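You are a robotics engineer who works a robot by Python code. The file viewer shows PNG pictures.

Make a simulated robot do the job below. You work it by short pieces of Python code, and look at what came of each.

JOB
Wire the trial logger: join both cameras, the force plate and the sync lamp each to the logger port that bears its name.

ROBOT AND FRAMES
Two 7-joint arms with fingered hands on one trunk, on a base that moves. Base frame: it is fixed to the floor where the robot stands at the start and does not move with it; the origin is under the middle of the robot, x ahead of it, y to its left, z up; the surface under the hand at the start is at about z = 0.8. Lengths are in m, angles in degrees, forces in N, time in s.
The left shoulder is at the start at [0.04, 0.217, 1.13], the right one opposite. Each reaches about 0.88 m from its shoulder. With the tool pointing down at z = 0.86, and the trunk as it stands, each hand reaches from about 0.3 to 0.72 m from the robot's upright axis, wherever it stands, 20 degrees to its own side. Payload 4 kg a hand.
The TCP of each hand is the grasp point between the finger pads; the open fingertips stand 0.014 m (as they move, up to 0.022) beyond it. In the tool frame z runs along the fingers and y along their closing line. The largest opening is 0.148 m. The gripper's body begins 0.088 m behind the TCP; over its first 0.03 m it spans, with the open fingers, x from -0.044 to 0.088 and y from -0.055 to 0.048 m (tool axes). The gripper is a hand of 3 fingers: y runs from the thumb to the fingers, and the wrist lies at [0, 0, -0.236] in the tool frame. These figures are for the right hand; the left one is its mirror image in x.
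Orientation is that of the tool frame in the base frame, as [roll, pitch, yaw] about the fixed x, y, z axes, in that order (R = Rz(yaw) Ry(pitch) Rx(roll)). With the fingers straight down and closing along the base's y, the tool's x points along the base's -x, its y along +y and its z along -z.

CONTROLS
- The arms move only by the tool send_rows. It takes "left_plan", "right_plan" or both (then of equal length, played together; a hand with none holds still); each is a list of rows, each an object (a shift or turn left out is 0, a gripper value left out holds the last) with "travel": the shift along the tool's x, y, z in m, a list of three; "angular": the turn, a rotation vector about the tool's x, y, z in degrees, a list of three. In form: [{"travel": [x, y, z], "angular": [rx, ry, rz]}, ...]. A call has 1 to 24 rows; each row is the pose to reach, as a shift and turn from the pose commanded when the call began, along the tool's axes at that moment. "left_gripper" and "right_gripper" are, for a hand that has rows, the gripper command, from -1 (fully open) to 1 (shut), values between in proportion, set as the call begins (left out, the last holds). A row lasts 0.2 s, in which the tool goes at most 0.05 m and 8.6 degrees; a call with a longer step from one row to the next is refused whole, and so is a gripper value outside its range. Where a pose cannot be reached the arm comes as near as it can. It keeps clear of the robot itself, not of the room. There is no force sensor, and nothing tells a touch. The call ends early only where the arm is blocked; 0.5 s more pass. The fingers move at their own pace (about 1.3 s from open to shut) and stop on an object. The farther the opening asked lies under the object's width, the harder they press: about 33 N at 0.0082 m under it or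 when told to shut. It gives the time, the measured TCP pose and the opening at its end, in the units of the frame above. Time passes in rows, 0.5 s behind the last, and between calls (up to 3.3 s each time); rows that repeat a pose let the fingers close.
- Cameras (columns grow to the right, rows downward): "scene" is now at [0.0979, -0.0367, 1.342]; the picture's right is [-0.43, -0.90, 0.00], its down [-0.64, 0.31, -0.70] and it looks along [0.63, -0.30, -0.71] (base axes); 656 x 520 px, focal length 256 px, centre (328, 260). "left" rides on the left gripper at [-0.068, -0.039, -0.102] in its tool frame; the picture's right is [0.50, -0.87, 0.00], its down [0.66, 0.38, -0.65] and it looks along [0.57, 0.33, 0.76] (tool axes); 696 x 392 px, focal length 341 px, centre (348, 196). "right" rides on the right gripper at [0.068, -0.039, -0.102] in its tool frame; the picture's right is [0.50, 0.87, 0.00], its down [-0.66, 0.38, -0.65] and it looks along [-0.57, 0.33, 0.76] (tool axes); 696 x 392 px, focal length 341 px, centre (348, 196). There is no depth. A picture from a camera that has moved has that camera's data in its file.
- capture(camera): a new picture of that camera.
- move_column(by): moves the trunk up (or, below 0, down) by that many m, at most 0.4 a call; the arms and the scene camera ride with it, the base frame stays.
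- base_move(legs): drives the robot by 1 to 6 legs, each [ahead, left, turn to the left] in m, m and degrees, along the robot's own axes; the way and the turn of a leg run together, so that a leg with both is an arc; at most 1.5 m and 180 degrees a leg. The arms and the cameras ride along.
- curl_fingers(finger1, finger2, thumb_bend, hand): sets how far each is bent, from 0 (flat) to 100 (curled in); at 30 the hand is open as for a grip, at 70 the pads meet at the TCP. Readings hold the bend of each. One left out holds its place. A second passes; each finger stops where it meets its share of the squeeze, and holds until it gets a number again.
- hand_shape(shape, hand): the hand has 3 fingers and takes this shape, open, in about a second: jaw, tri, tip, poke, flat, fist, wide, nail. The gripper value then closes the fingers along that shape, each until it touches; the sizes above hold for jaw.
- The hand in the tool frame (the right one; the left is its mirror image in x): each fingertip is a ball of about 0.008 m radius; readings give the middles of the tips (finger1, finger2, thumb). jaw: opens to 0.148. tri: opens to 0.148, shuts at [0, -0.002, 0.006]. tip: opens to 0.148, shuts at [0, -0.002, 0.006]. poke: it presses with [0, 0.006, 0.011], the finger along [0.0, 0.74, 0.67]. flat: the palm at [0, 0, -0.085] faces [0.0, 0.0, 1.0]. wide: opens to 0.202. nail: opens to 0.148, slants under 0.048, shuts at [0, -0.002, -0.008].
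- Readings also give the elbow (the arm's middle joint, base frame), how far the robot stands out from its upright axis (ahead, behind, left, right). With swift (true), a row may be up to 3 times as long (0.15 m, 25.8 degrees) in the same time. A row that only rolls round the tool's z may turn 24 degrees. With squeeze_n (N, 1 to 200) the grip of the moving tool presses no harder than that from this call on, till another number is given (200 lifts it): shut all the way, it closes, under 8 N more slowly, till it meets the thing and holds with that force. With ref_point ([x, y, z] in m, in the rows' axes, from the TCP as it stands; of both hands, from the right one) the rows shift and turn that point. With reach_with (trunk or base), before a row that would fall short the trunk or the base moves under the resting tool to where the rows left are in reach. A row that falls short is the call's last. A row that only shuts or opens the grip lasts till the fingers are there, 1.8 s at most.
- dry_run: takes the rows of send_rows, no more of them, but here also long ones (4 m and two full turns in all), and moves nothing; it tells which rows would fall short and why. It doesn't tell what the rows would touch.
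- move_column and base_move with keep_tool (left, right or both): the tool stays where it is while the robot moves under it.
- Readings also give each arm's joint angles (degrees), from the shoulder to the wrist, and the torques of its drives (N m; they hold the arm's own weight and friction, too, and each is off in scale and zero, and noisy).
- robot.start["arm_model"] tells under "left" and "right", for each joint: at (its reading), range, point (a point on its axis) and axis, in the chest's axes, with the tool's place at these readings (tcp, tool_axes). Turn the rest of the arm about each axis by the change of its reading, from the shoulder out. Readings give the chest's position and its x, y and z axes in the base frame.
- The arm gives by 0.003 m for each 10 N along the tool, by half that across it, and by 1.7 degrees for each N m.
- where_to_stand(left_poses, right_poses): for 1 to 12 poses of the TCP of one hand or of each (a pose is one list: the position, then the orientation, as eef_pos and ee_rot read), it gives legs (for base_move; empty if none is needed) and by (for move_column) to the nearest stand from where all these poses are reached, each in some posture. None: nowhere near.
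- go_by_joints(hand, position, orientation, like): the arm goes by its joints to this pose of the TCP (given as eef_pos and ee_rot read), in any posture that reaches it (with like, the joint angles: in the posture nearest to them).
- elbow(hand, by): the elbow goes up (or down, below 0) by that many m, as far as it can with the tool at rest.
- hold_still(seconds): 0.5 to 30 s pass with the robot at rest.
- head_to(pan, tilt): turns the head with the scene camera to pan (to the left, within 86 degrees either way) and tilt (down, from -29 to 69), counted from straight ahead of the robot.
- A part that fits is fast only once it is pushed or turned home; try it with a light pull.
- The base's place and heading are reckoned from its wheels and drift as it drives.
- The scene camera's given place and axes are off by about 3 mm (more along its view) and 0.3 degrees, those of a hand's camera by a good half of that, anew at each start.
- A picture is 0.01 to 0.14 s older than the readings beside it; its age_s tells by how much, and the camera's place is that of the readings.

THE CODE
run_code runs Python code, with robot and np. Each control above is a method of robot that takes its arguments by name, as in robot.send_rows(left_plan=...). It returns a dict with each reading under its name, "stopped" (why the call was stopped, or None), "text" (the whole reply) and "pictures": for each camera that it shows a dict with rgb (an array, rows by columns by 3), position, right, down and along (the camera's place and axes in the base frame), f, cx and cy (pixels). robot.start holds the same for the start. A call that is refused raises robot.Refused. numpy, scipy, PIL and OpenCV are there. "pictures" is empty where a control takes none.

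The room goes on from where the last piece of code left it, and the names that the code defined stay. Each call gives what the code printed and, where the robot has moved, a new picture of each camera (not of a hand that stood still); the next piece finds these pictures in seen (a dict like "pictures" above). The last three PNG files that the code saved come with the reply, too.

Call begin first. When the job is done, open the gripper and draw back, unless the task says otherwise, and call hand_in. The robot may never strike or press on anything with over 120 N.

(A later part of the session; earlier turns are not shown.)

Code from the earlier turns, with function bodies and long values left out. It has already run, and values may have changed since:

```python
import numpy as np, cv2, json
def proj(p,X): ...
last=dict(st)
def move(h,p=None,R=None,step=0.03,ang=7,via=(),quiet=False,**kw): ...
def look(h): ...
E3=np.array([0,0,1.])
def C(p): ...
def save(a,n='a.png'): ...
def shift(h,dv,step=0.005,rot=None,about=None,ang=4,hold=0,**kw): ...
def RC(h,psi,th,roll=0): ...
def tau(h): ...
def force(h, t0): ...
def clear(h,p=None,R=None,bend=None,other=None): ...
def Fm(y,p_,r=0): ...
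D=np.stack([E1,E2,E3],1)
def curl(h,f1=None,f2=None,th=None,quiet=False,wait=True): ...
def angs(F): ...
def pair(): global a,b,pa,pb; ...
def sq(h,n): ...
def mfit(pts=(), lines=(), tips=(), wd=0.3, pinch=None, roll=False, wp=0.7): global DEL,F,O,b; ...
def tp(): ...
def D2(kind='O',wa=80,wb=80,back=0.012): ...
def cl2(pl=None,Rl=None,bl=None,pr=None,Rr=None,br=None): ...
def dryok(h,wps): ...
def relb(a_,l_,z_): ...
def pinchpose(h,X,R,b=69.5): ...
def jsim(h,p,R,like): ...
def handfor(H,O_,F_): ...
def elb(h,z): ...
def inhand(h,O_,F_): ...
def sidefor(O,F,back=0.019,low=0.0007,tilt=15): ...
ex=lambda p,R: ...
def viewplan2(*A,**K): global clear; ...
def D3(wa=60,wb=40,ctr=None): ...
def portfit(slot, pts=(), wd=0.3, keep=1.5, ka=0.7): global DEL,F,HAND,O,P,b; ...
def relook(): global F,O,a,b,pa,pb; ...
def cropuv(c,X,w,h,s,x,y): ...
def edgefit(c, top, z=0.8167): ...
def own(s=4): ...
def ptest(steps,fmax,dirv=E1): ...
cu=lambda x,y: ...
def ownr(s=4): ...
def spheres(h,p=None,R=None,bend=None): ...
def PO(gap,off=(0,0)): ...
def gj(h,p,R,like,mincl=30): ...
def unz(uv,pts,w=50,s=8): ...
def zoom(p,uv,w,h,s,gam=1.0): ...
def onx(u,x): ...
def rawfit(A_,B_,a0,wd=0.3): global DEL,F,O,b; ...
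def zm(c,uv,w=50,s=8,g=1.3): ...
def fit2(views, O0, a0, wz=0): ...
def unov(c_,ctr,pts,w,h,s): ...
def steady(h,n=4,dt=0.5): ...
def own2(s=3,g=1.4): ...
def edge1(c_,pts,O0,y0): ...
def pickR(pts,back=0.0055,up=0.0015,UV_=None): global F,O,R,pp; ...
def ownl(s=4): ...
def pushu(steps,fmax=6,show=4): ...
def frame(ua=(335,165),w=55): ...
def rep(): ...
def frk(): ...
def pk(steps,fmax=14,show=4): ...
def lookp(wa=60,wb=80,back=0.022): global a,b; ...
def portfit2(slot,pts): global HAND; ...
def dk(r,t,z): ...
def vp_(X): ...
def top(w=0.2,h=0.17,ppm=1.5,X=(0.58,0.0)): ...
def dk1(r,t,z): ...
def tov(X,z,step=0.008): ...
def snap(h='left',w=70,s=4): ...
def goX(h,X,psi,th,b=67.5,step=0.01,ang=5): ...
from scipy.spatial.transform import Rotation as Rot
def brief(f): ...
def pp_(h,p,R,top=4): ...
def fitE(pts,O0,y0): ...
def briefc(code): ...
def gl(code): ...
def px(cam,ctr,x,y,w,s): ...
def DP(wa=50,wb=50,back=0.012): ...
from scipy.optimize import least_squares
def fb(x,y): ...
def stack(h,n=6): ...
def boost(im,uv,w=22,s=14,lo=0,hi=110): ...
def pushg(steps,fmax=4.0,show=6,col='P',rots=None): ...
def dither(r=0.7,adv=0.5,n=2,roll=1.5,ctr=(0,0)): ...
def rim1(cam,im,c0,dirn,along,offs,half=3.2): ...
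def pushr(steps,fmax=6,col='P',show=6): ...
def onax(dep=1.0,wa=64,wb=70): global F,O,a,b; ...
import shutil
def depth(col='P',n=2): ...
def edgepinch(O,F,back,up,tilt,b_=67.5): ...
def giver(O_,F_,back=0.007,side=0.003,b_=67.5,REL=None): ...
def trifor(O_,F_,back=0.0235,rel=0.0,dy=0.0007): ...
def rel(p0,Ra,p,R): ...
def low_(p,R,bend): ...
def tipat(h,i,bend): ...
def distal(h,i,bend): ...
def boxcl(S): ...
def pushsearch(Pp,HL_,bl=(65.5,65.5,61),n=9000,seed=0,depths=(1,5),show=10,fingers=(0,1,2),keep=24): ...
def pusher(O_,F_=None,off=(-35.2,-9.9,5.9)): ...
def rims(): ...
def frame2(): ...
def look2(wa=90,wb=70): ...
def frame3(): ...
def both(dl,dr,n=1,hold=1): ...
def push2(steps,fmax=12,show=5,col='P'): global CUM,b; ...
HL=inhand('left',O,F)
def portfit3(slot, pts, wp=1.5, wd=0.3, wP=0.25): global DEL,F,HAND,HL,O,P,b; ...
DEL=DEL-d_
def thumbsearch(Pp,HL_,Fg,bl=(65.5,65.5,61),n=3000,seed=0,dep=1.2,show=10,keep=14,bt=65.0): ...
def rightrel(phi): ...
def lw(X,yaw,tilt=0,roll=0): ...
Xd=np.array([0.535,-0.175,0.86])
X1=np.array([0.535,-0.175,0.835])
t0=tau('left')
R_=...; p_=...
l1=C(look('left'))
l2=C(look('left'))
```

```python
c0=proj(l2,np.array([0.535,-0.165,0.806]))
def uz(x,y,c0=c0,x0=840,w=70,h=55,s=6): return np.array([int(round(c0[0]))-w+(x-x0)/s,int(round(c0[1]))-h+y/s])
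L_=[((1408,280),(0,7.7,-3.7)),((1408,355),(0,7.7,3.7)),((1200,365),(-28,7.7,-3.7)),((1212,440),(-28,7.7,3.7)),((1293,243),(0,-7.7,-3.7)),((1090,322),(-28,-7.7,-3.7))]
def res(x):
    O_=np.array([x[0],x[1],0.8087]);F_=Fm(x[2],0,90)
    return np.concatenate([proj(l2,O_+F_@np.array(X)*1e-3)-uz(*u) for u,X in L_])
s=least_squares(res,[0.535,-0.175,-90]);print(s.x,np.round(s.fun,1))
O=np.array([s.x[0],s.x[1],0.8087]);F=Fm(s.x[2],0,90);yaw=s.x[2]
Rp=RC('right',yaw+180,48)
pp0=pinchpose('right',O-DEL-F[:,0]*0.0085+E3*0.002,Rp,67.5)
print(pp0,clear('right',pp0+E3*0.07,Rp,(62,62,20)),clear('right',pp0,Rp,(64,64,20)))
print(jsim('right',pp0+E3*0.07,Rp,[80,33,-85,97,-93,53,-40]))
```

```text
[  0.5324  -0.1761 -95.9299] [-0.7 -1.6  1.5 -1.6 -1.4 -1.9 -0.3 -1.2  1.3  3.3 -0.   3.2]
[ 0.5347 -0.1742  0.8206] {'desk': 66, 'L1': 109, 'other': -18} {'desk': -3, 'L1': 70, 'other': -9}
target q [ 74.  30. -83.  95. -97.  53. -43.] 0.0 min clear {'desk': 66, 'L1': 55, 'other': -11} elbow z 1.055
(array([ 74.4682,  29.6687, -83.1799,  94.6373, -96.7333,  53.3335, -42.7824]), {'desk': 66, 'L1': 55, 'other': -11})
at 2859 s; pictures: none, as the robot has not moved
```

```python
Oh=relb(0.55,0.04,0.888);Fh=Fm(-72,-5,0)
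pl,Rl=sidefor(Oh,Fh,0.16,0,14)
print(clear('left',pl,Rl),dryok('left',[(pl,Rl)]))
move('left',pl,Rl,step=0.02,ang=5)
curl('left',58,58,56)
sq('right',12)
gj('right',pp0+E3*0.07,Rp,[80,33,-85,97,-93,53,-40],mincl=20)
```

```text
{'desk': 81, 'WChead': 138, 'other': 243} True
left at [ 0.5192 -0.015   0.9133] err mm [0.9 1.7 0.7] deg [0.1 0.1 0.4] q [73.4, 67.8, -96.2, 103.1, -26.0, 36.9, -106.0]
bend [57.0, 57.0, 56.0] tips [[-28.0, 16.0, 5.4], [28.4, 16.1, 6.1], [-0.9, -34.1, 5.2]]
target q [ 74.  30. -83.  95. -97.  53. -43.] 0.0 min clear {'desk': 66, 'L1': 55, 'other': 67} elbow z 1.056
right [ 0.534  -0.1741  0.8909] [74.3, 29.8, -82.9, 95.4, -97.5, 53.4, -41.9] [0.3279, -0.5729, 1.0575] None
at 2865 s; pictures: scene, right, left
```

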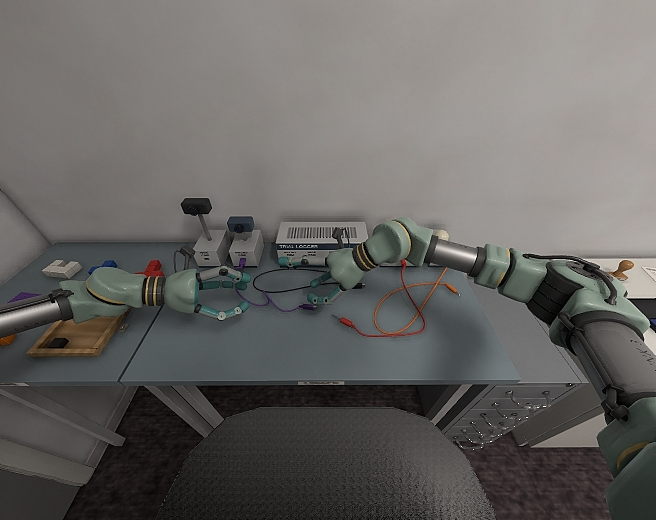

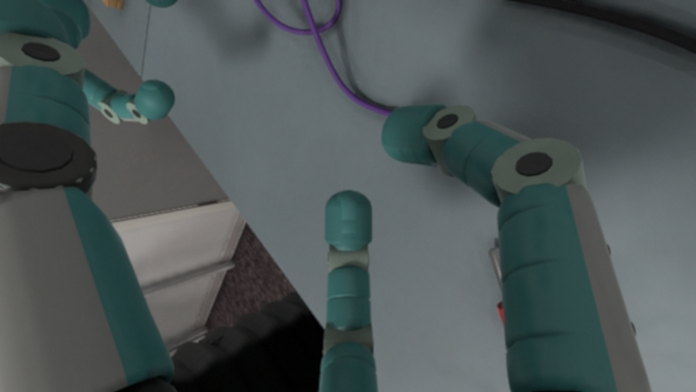

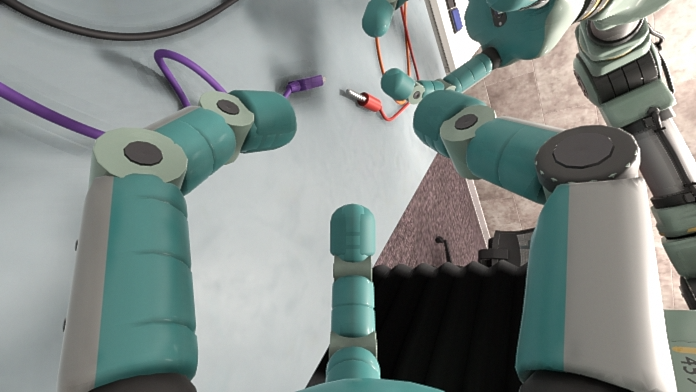

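```python
move('right',pp0-Rp[:,2]*0.022+E3*0.004,Rp,step=0.012)
pair(); D2('U',wa=45,wb=70)
```

```text
right at [ 0.5316 -0.1909  0.8394] err mm [ 0.  -0.7  0.1] deg [ 0.2  0.1 -0.2] q [68.9, 31.2, -83.5, 93.1, -96.7, 50.4, -47.6]
at 2868 s; pictures: scene, right, a.png
```

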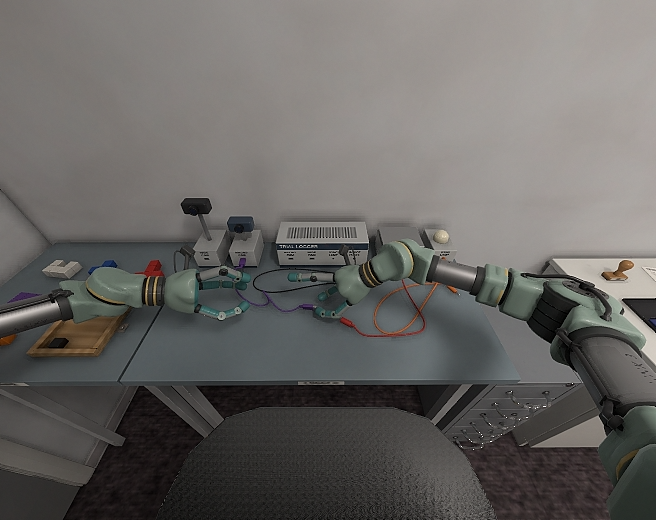

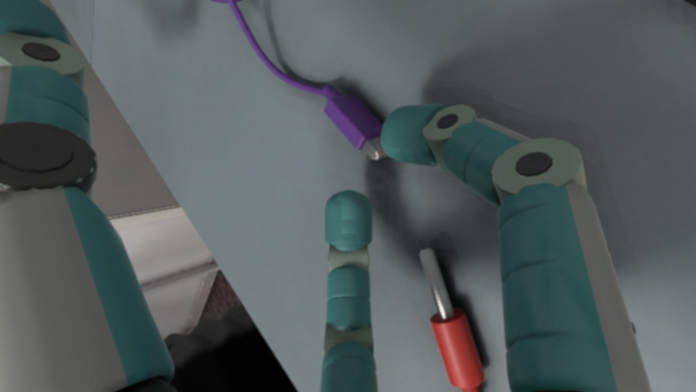

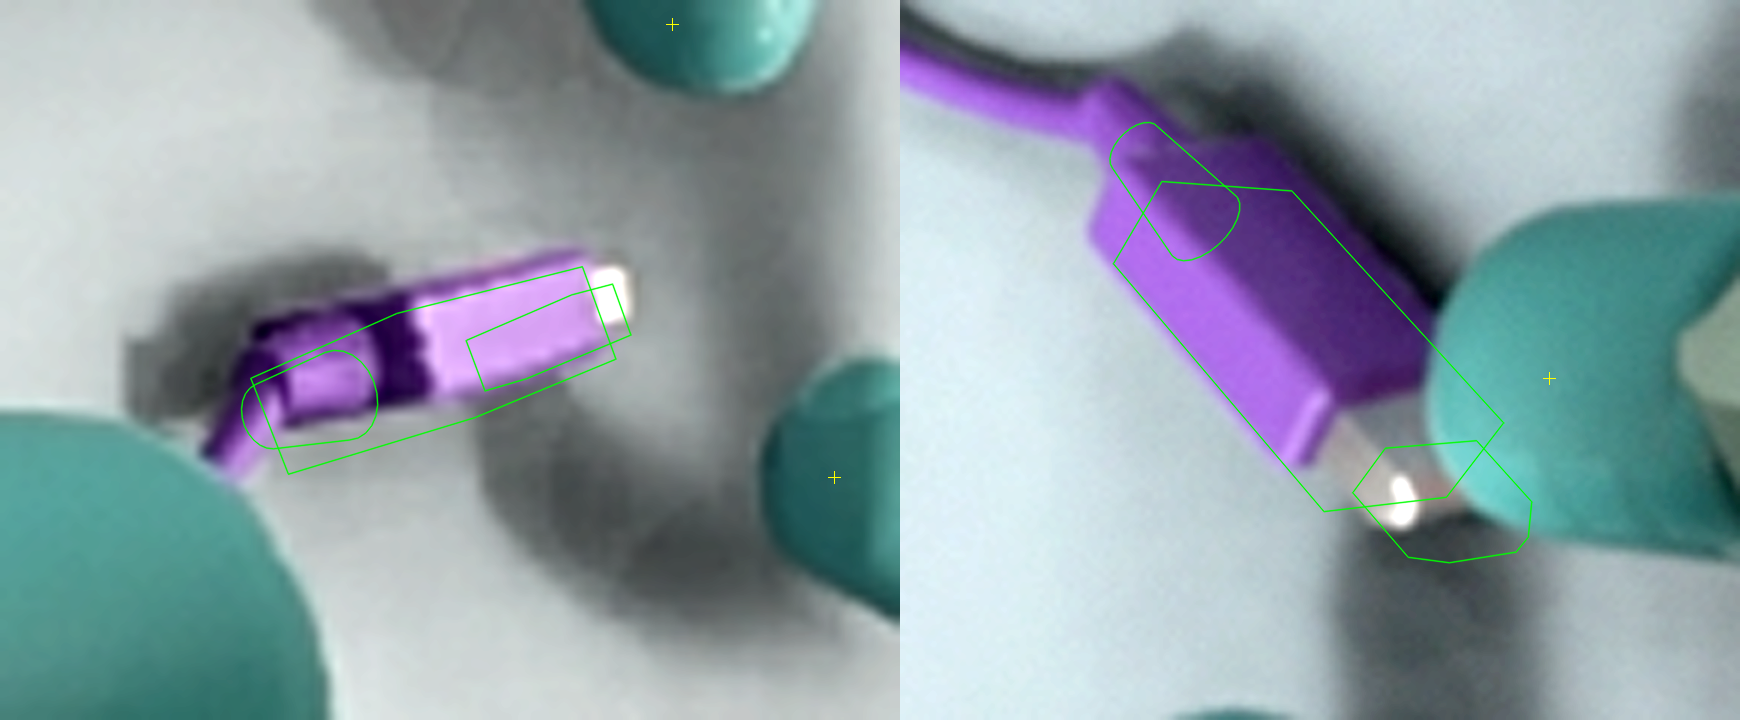

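```python
mfit([(415,298,(-28,7.7,-3.7)),(438,395,(-28,7.7,3.7)),(585,255,(0,7.7,-3.7)),(610,345,(0,7.7,3.7)),(250,330,(-28,-7.7,-3.7),0.5),
      (1088,235,(-28,7.7,3.7)),(1120,162,(-28,7.7,-3.7)),(1300,465,(0,7.7,3.7)),(1335,395,(0,7.7,-3.7)),(1260,138,(-28,-7.7,-3.7))],tips=[(702,-15),(874,469)],roll=True)
print(O,DEL,O-DEL)
D2('U',wa=45,wb=70)
```

```text
d [ 0.9 -2.1  3. ] dO [2.8 2.1 2.8] ypr [-94.7  -0.7 100.8] res [-0.4  0.5 -0.5  0.5  0.7 -0.4  0.1 -0.4  0.2  0.   0.  -0.2 -0.4 -0.8  0.1  0.8  0.7  0.2 -0.3 -0.1  0.1  0.5 -0.4 -1. ]
right tips [[16.6, 13.8, -21.5], [15.7, 21.7, 17.4], [-53.2, 103.6, -19.1]] 
left tips [[-166.0, 84.6, 1.3], [-143.4, 94.4, 52.0], [-141.1, 135.0, 10.5]]
[ 0.5353 -0.174   0.8115] [0.0002 0.0041 0.0017] [ 0.5351 -0.1781  0.8098]
at 2868 s; pictures: a.png
```

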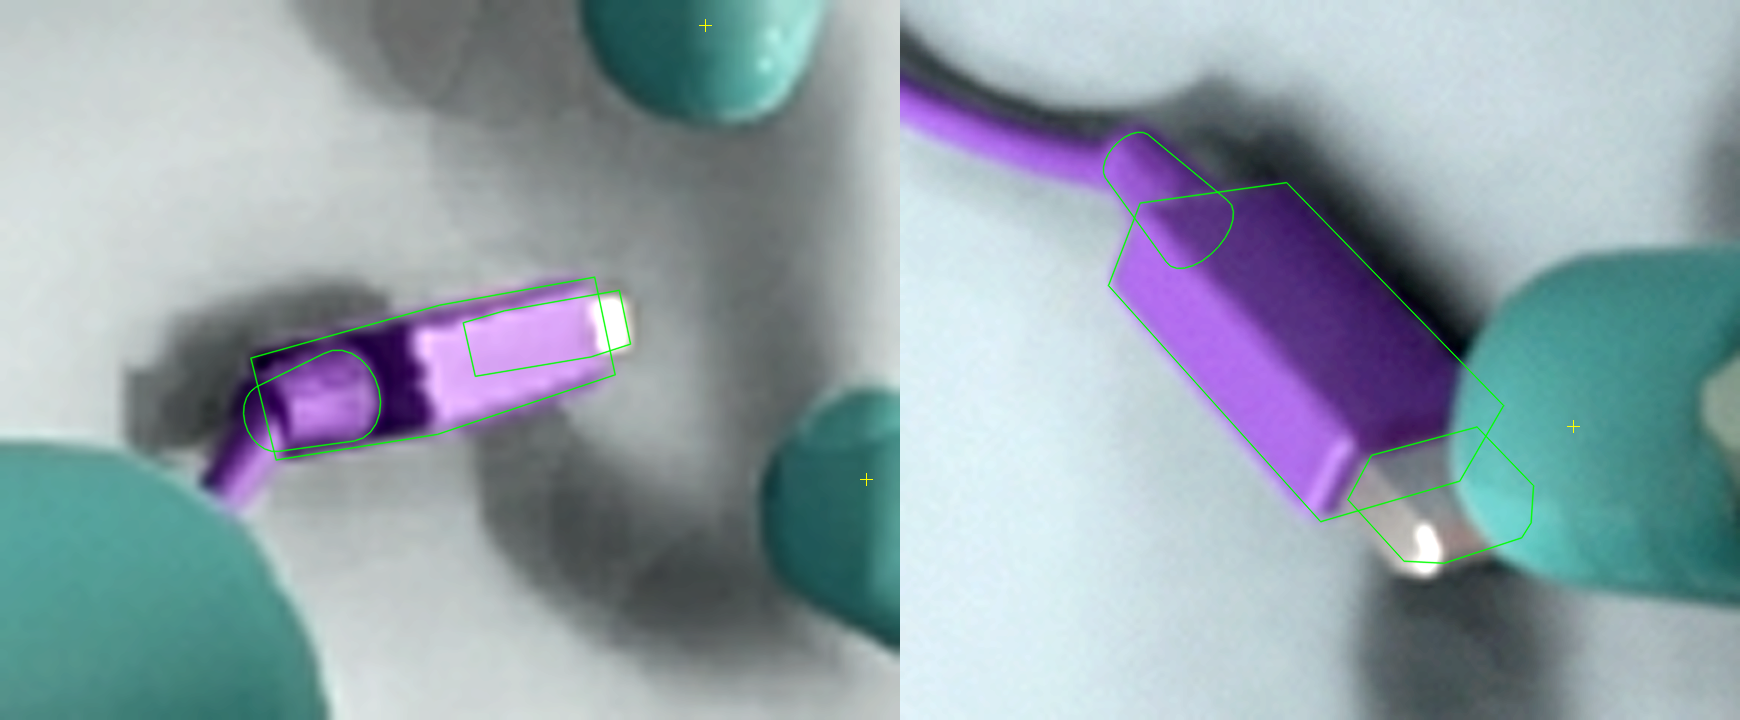

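```python
yaw=angs(F)[0]
Rp=Rot.from_rotvec(F[:,0]*np.radians(4)).as_matrix()@RC('right',yaw+180,48)
pp0=pinchpose('right',O-DEL-F[:,0]*0.0095+F[:,1]*0.0015,Rp,67.5)
print(clear('right',pp0,Rp,(64.3,64.3,20)))
move('right',pp0-Rp[:,2]*0.02+E3*0.003,Rp,step=0.004,quiet=True)
curl('right',64.3,64.3)
t1=tau('right')
move('right',pp0,Rp,step=0.004); print(force('right',t1))
pair(); D2('U',wa=45,wb=70); shutil.copy('a.png','b.png'); tp()
for v in (66,67,67.8,68.6,69.2): curl('right',v,v)
pair(); D2('U',wa=45,wb=70)
```

```text
{'desk': -5, 'L1': 77, 'other': 75}
bend [64.0, 64.0, 26.0] tips [[16.5, 9.2, 5.9], [-16.1, 9.0, 6.0], [-1.1, -100.3, -2.8]]
right at [ 0.5361 -0.1682  0.8195] err mm [ 0.3  0.7 -0.5] deg [ 0.3 -0.2  0.1] q [67.1, 28.1, -84.7, 91.5, -101.0, 46.5, -47.0]
[-0.049  -0.0184  3.0035]
right tips [[-8.1, -2.5, -18.2], [-7.1, 0.1, 14.9], [-75.1, 86.0, -10.6]] 
left tips [[-166.1, 84.6, 1.4], [-143.5, 94.4, 52.2], [-141.2, 135.0, 10.6]]
bend [66.0, 67.0, 26.0] tips [[14.7, 7.6, 6.0], [-11.1, 7.2, 4.8], [-1.1, -100.3, -2.8]]
bend [67.0, 66.0, 26.0] tips [[10.1, 9.2, 6.0], [-15.2, 6.7, 6.0], [-1.1, -100.3, -2.8]]
bend [68.0, 66.0, 26.0] tips [[10.3, 7.1, 5.8], [-11.8, 5.2, 7.1], [-1.1, -100.3, -2.8]]
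bend [69.0, 67.0, 26.0] tips [[9.2, 6.7, 5.0], [-12.3, 5.0, 6.9], [-1.1, -100.3, -2.8]]
bend [66.0, 68.0, 26.0] tips [[12.2, 5.5, 7.9], [-8.1, 5.9, 6.7], [-1.1, -100.3, -2.8]]
at 2884 s; pictures: scene, right, b.png, a.png
```

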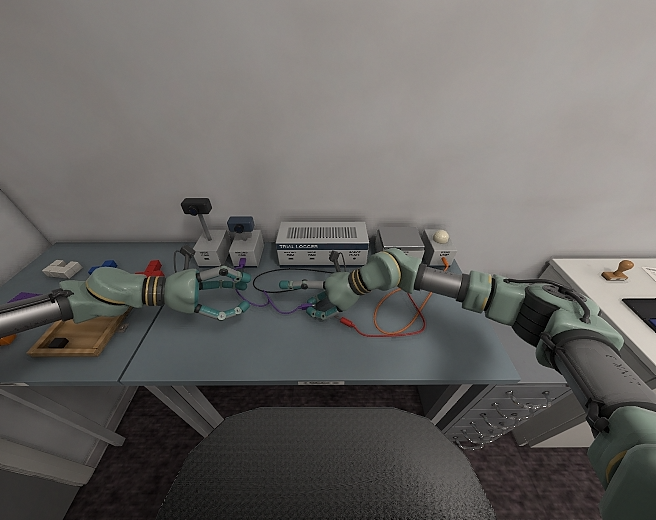

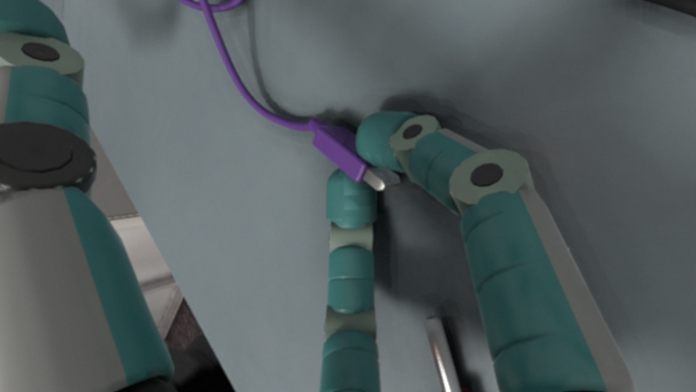

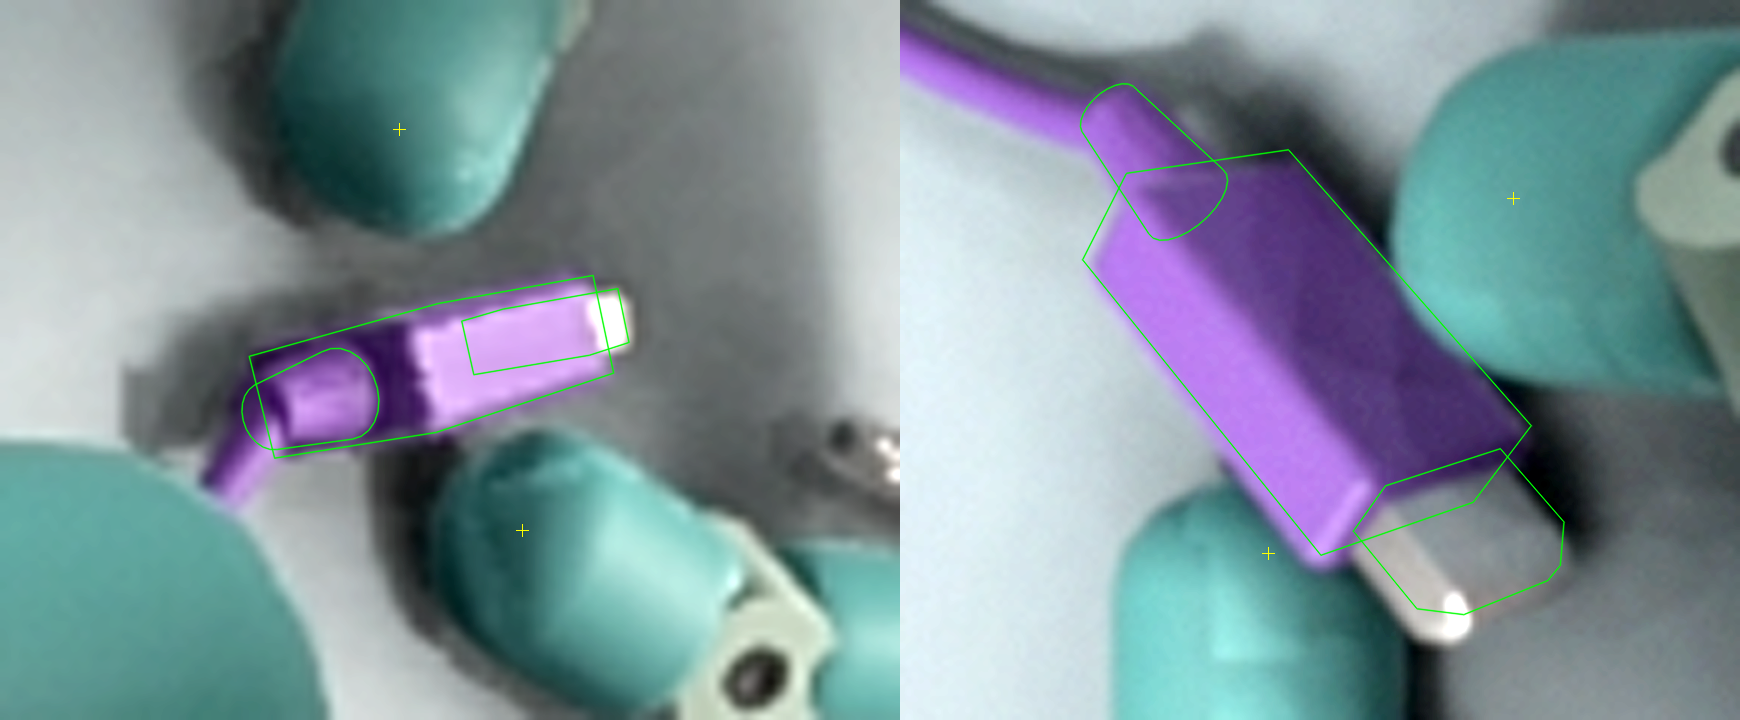

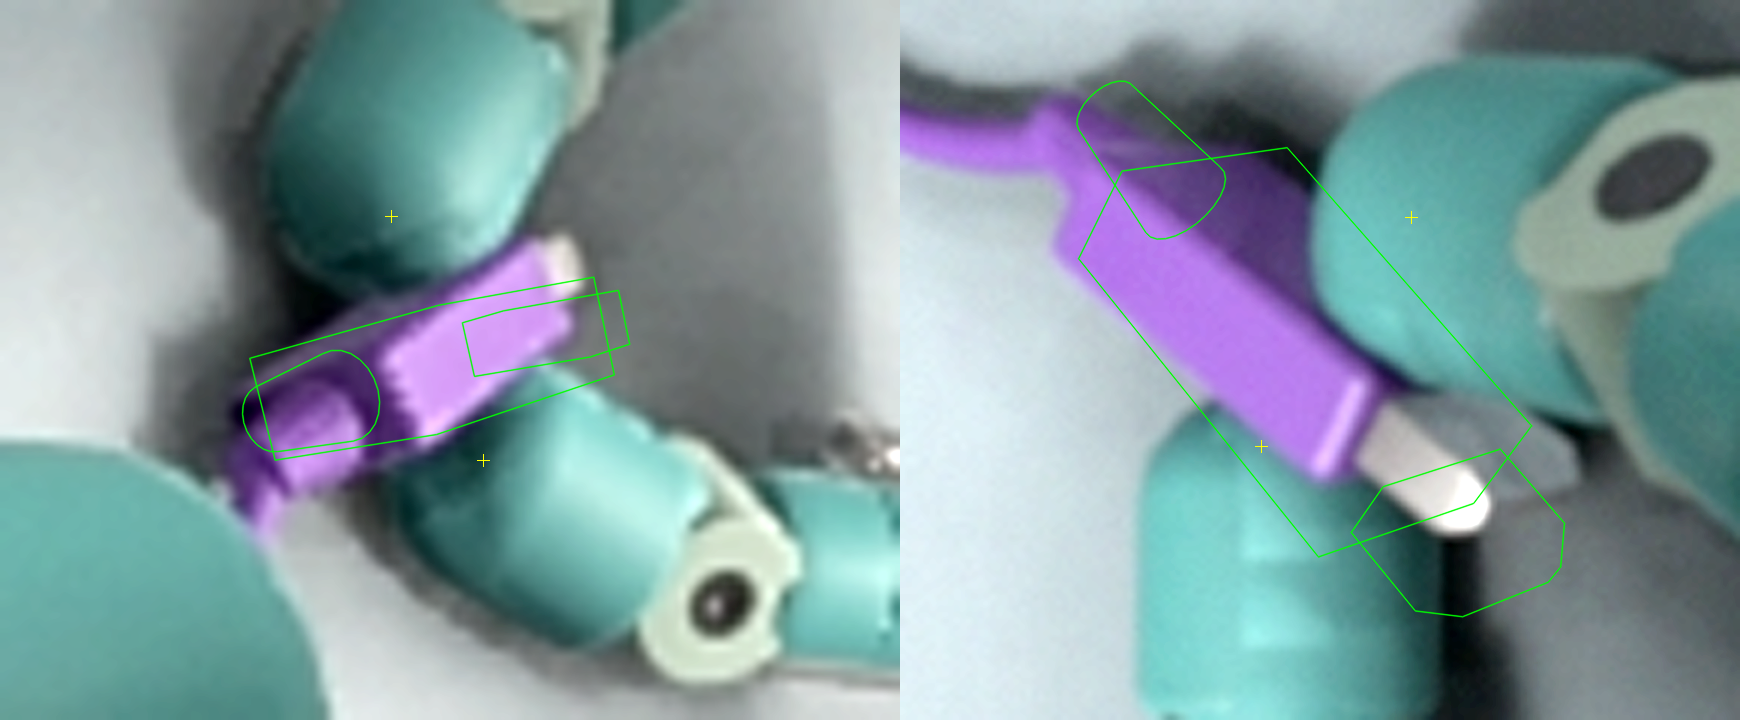

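```python
shift('right',[0,0,0.015],step=0.003)
O=O+E3*0.014; F=Fm(yaw+10,0,98)
pair(); D2('U',wa=45,wb=70); print(last['right_bend'],last['right_fingertips'])
```

```text
[66.0, 68.0, 26.0] [[0.0122, 0.0055, 0.0079], [-0.0079, 0.0074, 0.0068], [-0.0011, -0.1003, -0.0028]]
at 2887 s; pictures: scene, right, a.png
```

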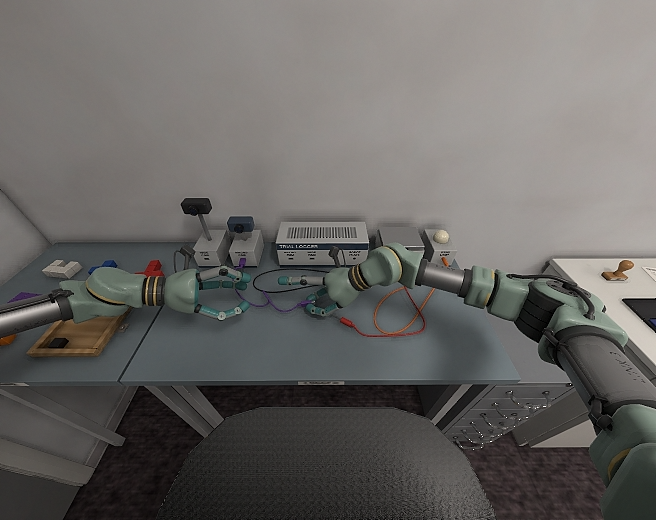

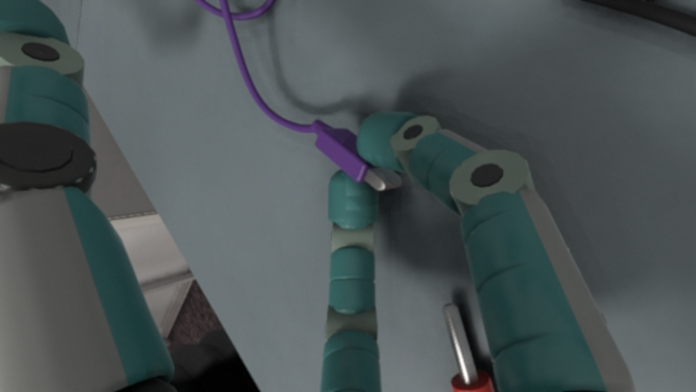

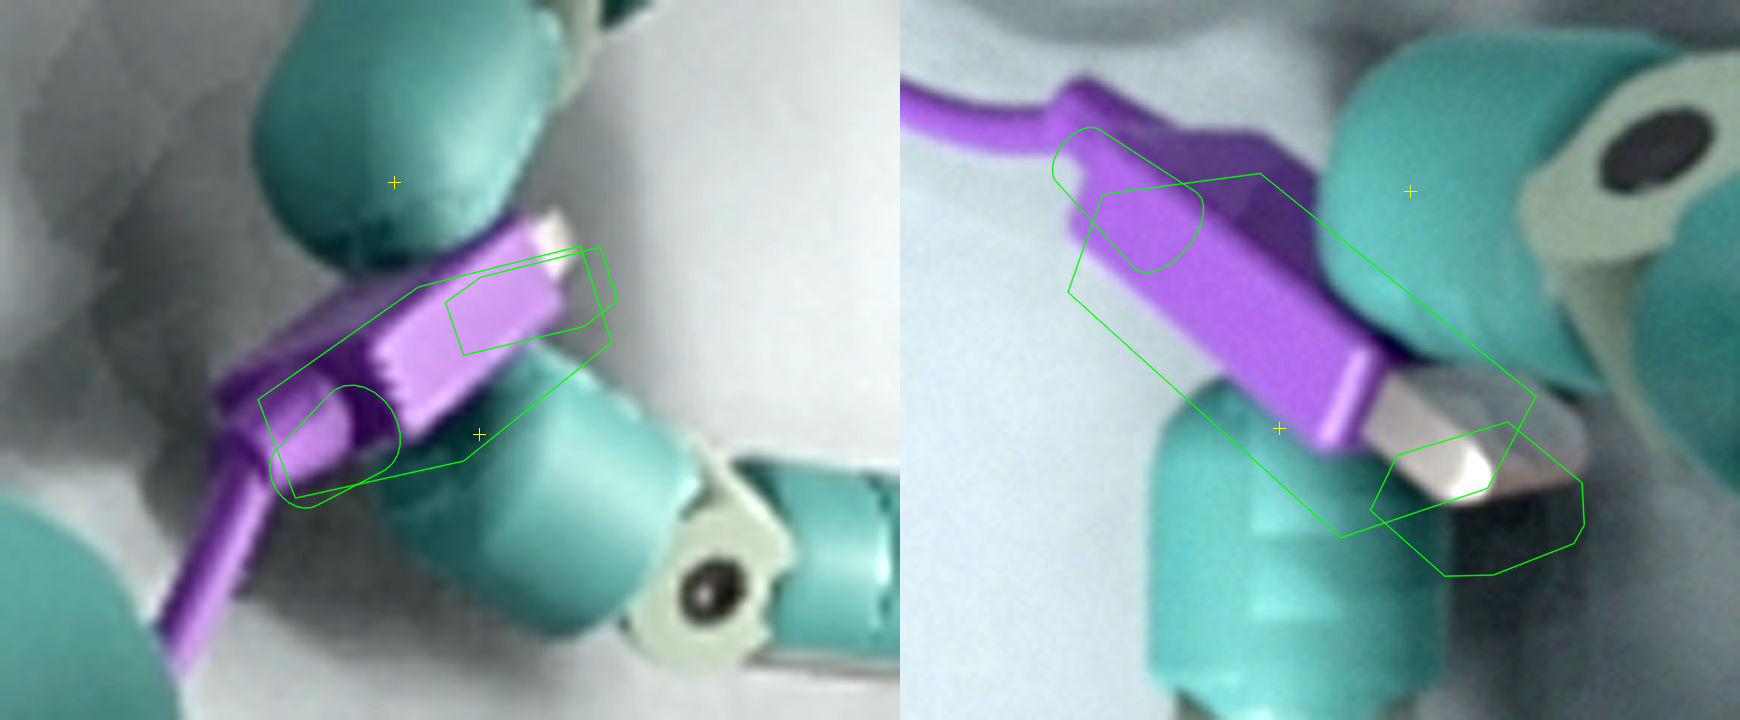

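```python
mfit([(365,342,(-28,7.7,-3.7)),(412,440,(-28,7.7,3.7)),(525,215,(0,7.7,-3.7)),(565,312,(0,7.7,3.7)),(212,388,(-28,-7.7,-3.7),0.5),
      (1068,232,(-28,7.7,3.7)),(1325,455,(0,7.7,3.7)),(1375,345,(0,7.7,-3.7)),(1265,130,(-28,-7.7,-3.7)),(1065,105,(-38,0,0),0.5)],roll=True)
y_,p__,r_=angs(F)
F=Fm(y_,p__,r_-180)
HR=inhand('right',O,F)
ws=[]
for X_,Fq in [(O+E3*0.02,F),(Oh*0.5+O*0.5+E3*0.012,Fm(-86,0,-70)),(Oh-E3*0.005,Fm(-82,-2,-40)),(Oh,Fm(-72,-5,0))]:
    p_,R_=handfor(HR,X_,Fq); p_=p_-DEL; ws.append((p_,R_)); print(clear('right',p_,R_),np.round(R_[:,2]@D,2))
print(dryok('right',ws))
```

```text
d [-0.1 -0.2 -1.5] dO [ 3.9  2.6 -0.4] ypr [-82.2   3.8  95.4] res [-0.1  0.7 -0.8  0.2  0.8 -0.1  0.3 -1.  -0.1  0.2  0.  -1.   0.9 -0.6 -0.3  1.2 -1.4  0.1  1.4  0.5]
right tips [[-7.6, 0.1, -10.4], [-10.0, 0.0, 9.7], [-67.1, 89.2, -13.4]] 
left tips [[-157.3, 80.0, -22.7], [-146.4, 84.4, 32.5], [-133.3, 128.1, -3.6]]
{'desk': 33, 'L1': 93, 'other': 56} [ 0.11  0.74 -0.66]
{'desk': 50, 'L1': 114, 'other': 62} [ 0.3   0.78 -0.54]
{'desk': 44, 'L1': 115, 'other': 74} [ 0.47  0.84 -0.26]
{'desk': -22, 'L1': 126, 'other': 103} [0.37 0.9  0.22]
True
at 2887 s; pictures: scene
```

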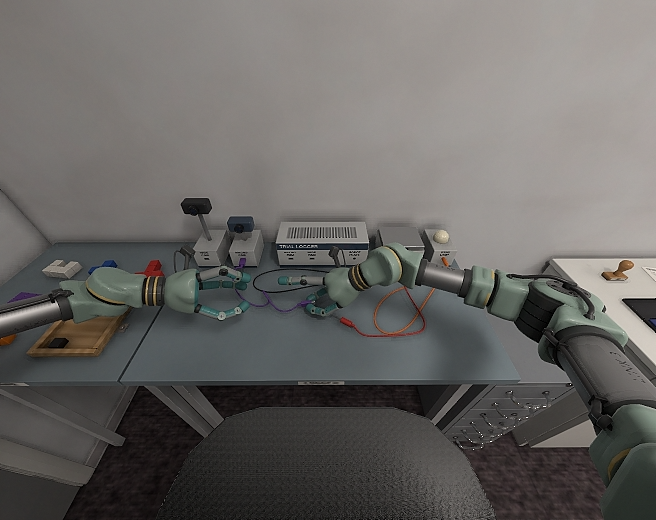

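```python
for Fq in [Fm(-85,0,-15),Fm(-85,3,-15),Fm(-85,5,-10),Fm(-85,5,-20),Fm(-85,-3,-20),Fm(-85,-8,-10),Fm(-85,-8,-15)]:
    p_,R_=handfor(HR,Oh,Fq); print(np.round(angs(Fq)),clear('right',p_-DEL,R_),np.round(R_[:,2]@D,2))
```

```text
[-85.  -0. -15.] {'desk': 33, 'L1': 125, 'other': 78} [ 0.58  0.81 -0.02]
[-85.   3. -15.] {'desk': 34, 'L1': 125, 'other': 76} [ 0.58  0.81 -0.06]
[-85.   5. -10.] {'desk': 33, 'L1': 127, 'other': 74} [ 0.58  0.81 -0.03]
[-85.   5. -20.] {'desk': 38, 'L1': 123, 'other': 74} [ 0.58  0.8  -0.14]
[-85.  -3. -20.] {'desk': 34, 'L1': 123, 'other': 78} [ 0.58  0.82 -0.03]
[-85.  -8. -10.] {'desk': -3, 'L1': 126, 'other': 84} [0.58 0.8  0.14]
[-85.  -8. -15.] {'desk': 11, 'L1': 124, 'other': 83} [0.58 0.81 0.09]
at 2887 s; pictures: none, as the robot has not moved
```

```python
Fh=Fm(-85,2,-13)
ws=[]
for X_,Fq in [(O+E3*0.02,F),(Oh*0.5+O*0.5+E3*0.012,Fm(-85,2,-68)),(Oh-E3*0.005,Fm(-85,2,-40)),(Oh,Fh)]:
    p_,R_=handfor(HR,X_,Fq); ws.append((p_-DEL,R_))
print(dryok('right',ws))
for w_ in ws:
    move('right',w_[0],w_[1],step=0.008,ang=4,quiet=True); print(last['right_elbow'],last['right_bend'],last.get('stopped'))
O=Oh.copy();F=Fh
pl,Rl=trifor(O,F,0.085,9); print(clear('left',pl,Rl),dryok('left',[(pl,Rl)]))
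move('left',pl,Rl,step=0.015,ang=4)
pair(); D2('U',wa=70,wb=70,back=0.018)
```

```text
True
[0.3255, -0.5638, 1.0338] [66.0, 68.0, 26.0] None
[0.3082, -0.586, 1.0193] [66.0, 68.0, 26.0] None
[0.2685, -0.5916, 0.9564] [66.0, 68.0, 26.0] None
[0.2068, -0.5625, 0.8742] [66.0, 68.0, 26.0] None
{'desk': 41, 'MChead': 61, 'other': 52} True
left at [ 0.5528 -0.0851  0.8857] err mm [-2.2 -1.3 -0.7] deg [-0.2 -0.2  0. ] q [66.2, 47.2, -92.0, 74.5, -22.1, 67.0, -118.9]
at 2896 s; pictures: scene, right, left, a.png
```

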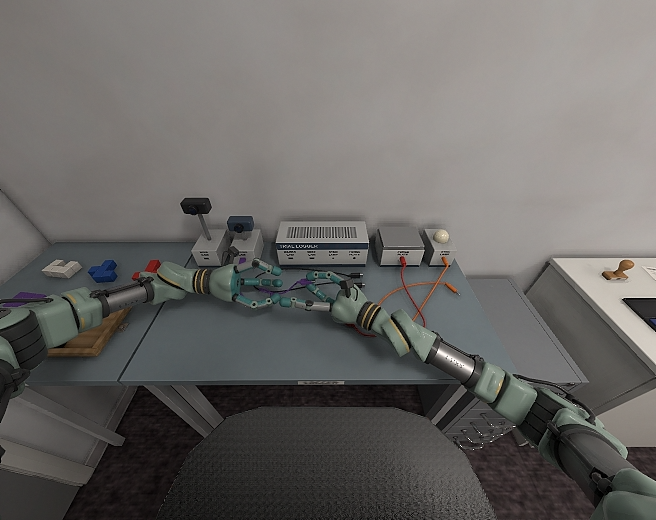

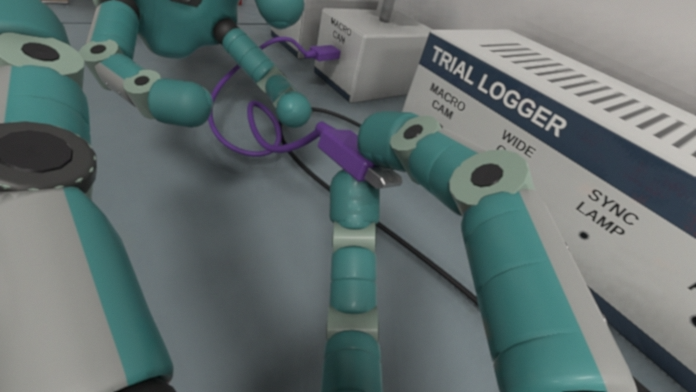

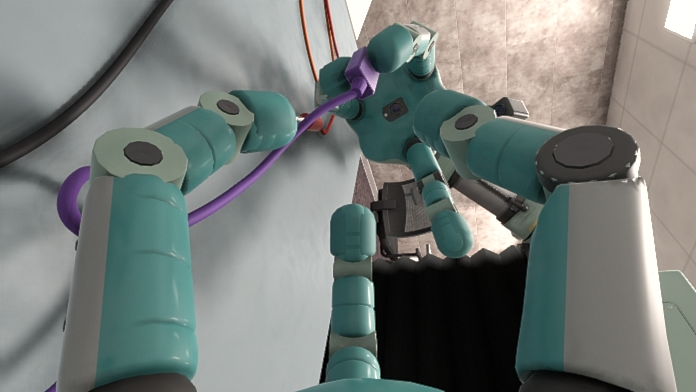

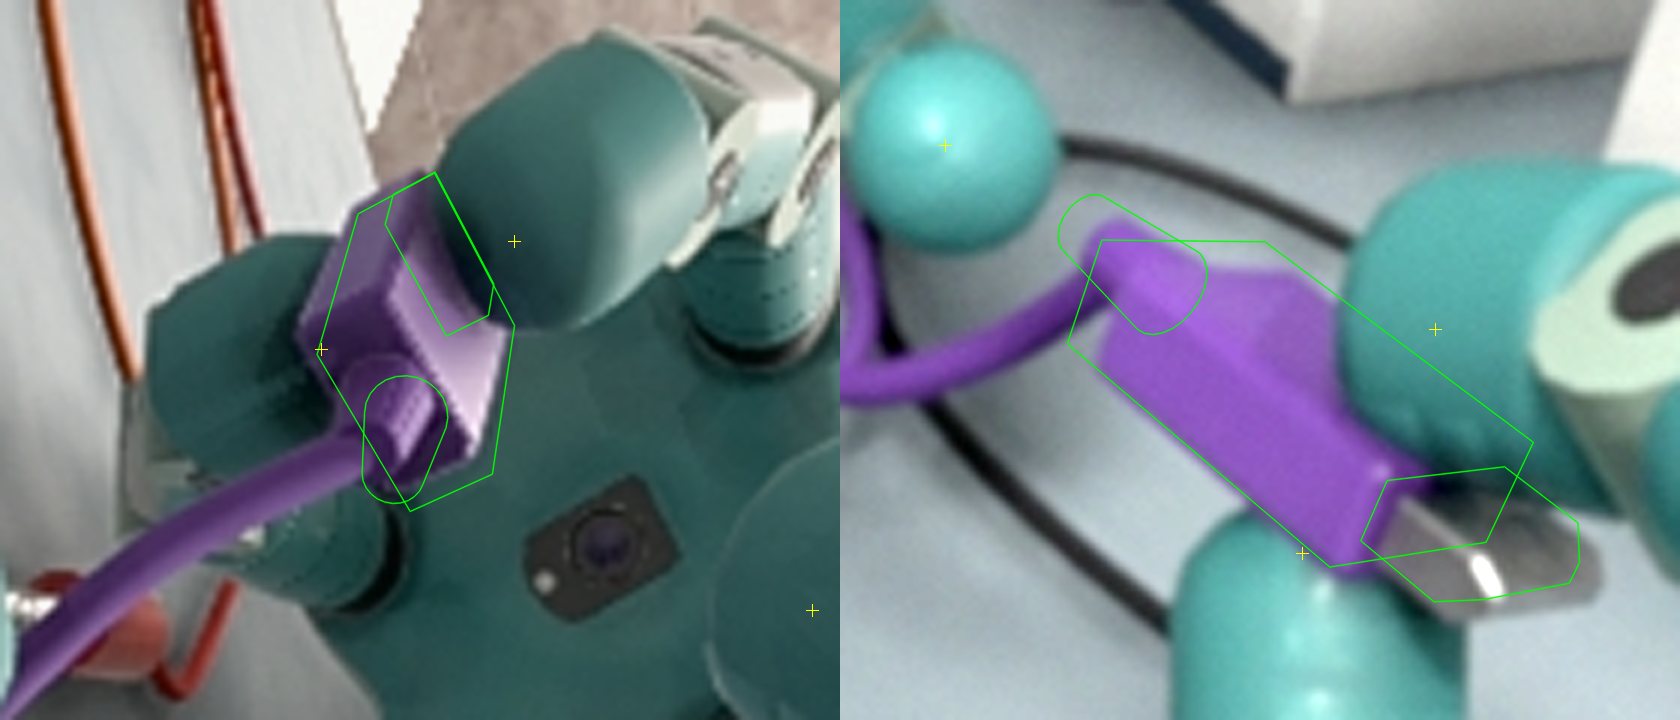

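```python
mfit([(390,290,(-28,7.7,3.7)),(297,333,(-28,7.7,-3.7)),(470,455,(-28,-7.7,3.7)),(430,175,(0,7.7,3.7)),(355,207,(0,7.7,-3.7)),(505,330,(0,-7.7,3.7),0.5),
      (1098,360,(-28,-7.7,-3.7)),(1340,575,(0,-7.7,-3.7)),(1385,468,(0,-7.7,3.7)),(1290,275,(-28,7.7,3.7)),(1105,250,(-38,0,0),0.5)],tips=[(955,147)],roll=True)
curl('left',63,63,63)
sq('left',8)
pl,Rl=trifor(O,F,0.048,6,dy=0); print(clear('left',pl,Rl),cl2(pl=pl,Rl=Rl))
move('left',pl,Rl,step=0.006,ang=3)
pair(); D2('U',wa=70,wb=70,back=0.025)
```

```text
d [-0.7 -0.2  0.9] dO [ 0.1 -0.8 -0.3] ypr [-88.3   3.9 -13.3] res [-1.7  0.5  1.  -0.  -0.2  0.  -0.  -0.5  0.8  0.4  0.2 -0.7 -0.1 -0.4  0.2 -0.2 -0.2  0.9 -0.2 -0.6  1.1  0.  -0.5  0.3]
right tips [[-6.6, -0.3, 10.3], [-10.0, -0.0, -9.1], [-60.6, -92.8, 13.5]] 
left tips [[-89.2, 20.6, -14.0], [-84.9, -35.6, -15.0], [-79.0, -6.5, 35.0]]
bend [63.0, 63.0, 63.0] tips [[-19.6, 11.0, 5.9], [18.3, 11.2, 6.0], [0.5, -21.1, 6.4]]
{'desk': 36, 'MC': 50, 'other': 26} (np.float64(22.0), 23, 23)
left at [ 0.5585 -0.122   0.8853] err mm [ 0.6 -0.3  0.7] deg [-0.1  0.1 -0. ] q [64.0, 40.4, -89.8, 67.6, -22.0, 72.6, -122.1]
at 2901 s; pictures: scene, left, a.png
```

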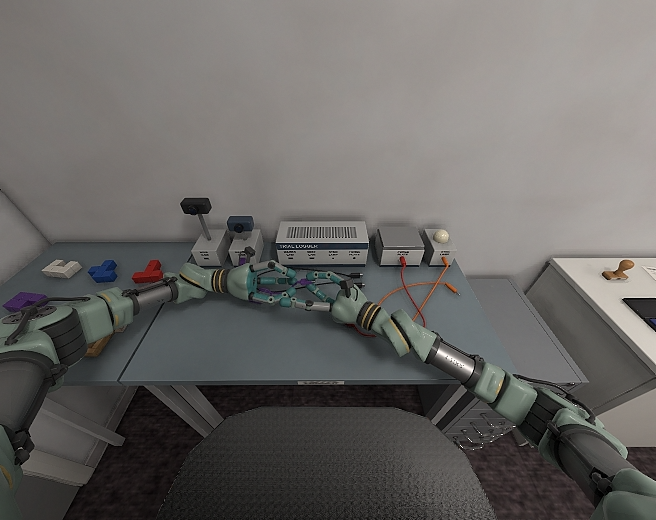

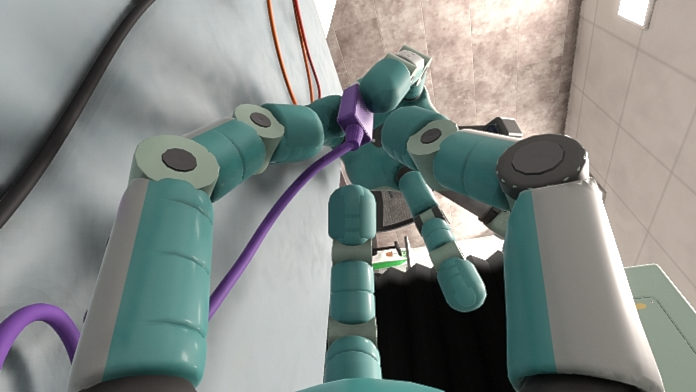

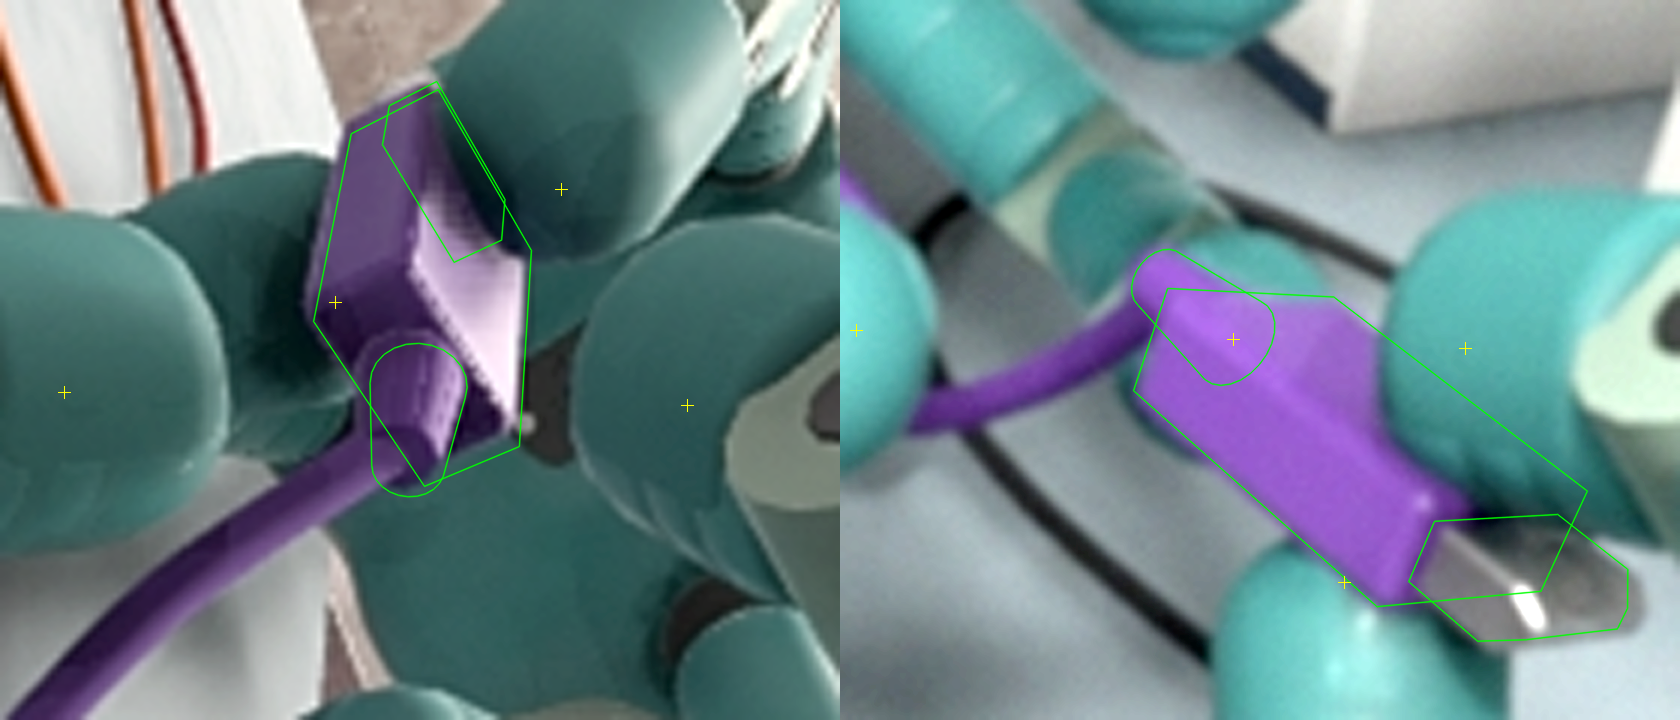

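```python
mfit([(412,265,(-28,7.7,3.7)),(303,308,(-28,7.7,-3.7)),(515,428,(-28,-7.7,3.7)),(432,75,(0,7.7,3.7)),(342,122,(0,7.7,-3.7)),(527,255,(0,-7.7,3.7),0.5),(410,455,(-38,0,0),0.7),
      (1137,385,(-28,-7.7,-3.7)),(1385,603,(0,-7.7,-3.7)),(1425,497,(0,-7.7,3.7)),(1332,297,(-28,7.7,3.7)),(1155,278,(-38,0,0),0.5)],tips=[(1222,345),(825,340)],roll=True)
pl,Rl=trifor(O,F,0.0342,6,dy=0); print(clear('left',pl,Rl),cl2(pl=pl,Rl=Rl))
t0=tau('left')
move('left',pl,Rl,step=0.003,ang=3)
curl('left',65.5,65.5,65.5)
pair(); D2('U',wa=70,wb=70,back=0.028); tp()
```

```text
d [-13.4 -10.6  14.4] dO [ 3.4  3.3 -0.4] ypr [-87.3   1.5 -11.4] res [  0.3   0.8   2.5   0.9  -0.2   1.9  -1.3   0.4  -0.4  -0.5  -1.3  -1.4   0.5   0.9   5.7   0.9  -0.8  -3.5  -1.6   0.6   0.2   2.2   2.6   1.1   2.    2.6
  -5.6 -10.4]
right tips [[7.3, -18.9, 21.2], [5.4, -18.8, 1.4], [-48.4, -109.4, 25.2]] 
left tips [[-45.5, 18.9, -13.8], [-46.5, -19.0, -12.7], [-43.4, -0.2, 18.9]]
{'desk': 45, 'MChead': 52, 'other': 16} (np.float64(21.9), 23, 23)
left at [ 0.5587 -0.1341  0.8875] err mm [-1.1 -2.1  0.6] deg [ 0.   0.1 -0.1] q [66.2, 41.3, -92.2, 72.1, -19.8, 65.4, -120.5]
bend [65.0, 65.0, 65.0] tips [[-15.8, 8.1, 5.7], [15.2, 9.4, 5.6], [-0.3, -17.4, 5.9]]
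right tips [[7.2, -18.9, 21.2], [5.4, -18.8, 1.4], [-48.1, -109.6, 25.3]] 
left tips [[-33.2, 14.9, -7.6], [-33.5, -16.1, -8.8], [-30.3, -0.6, 17.8]]
at 2905 s; pictures: scene, left, a.png
```

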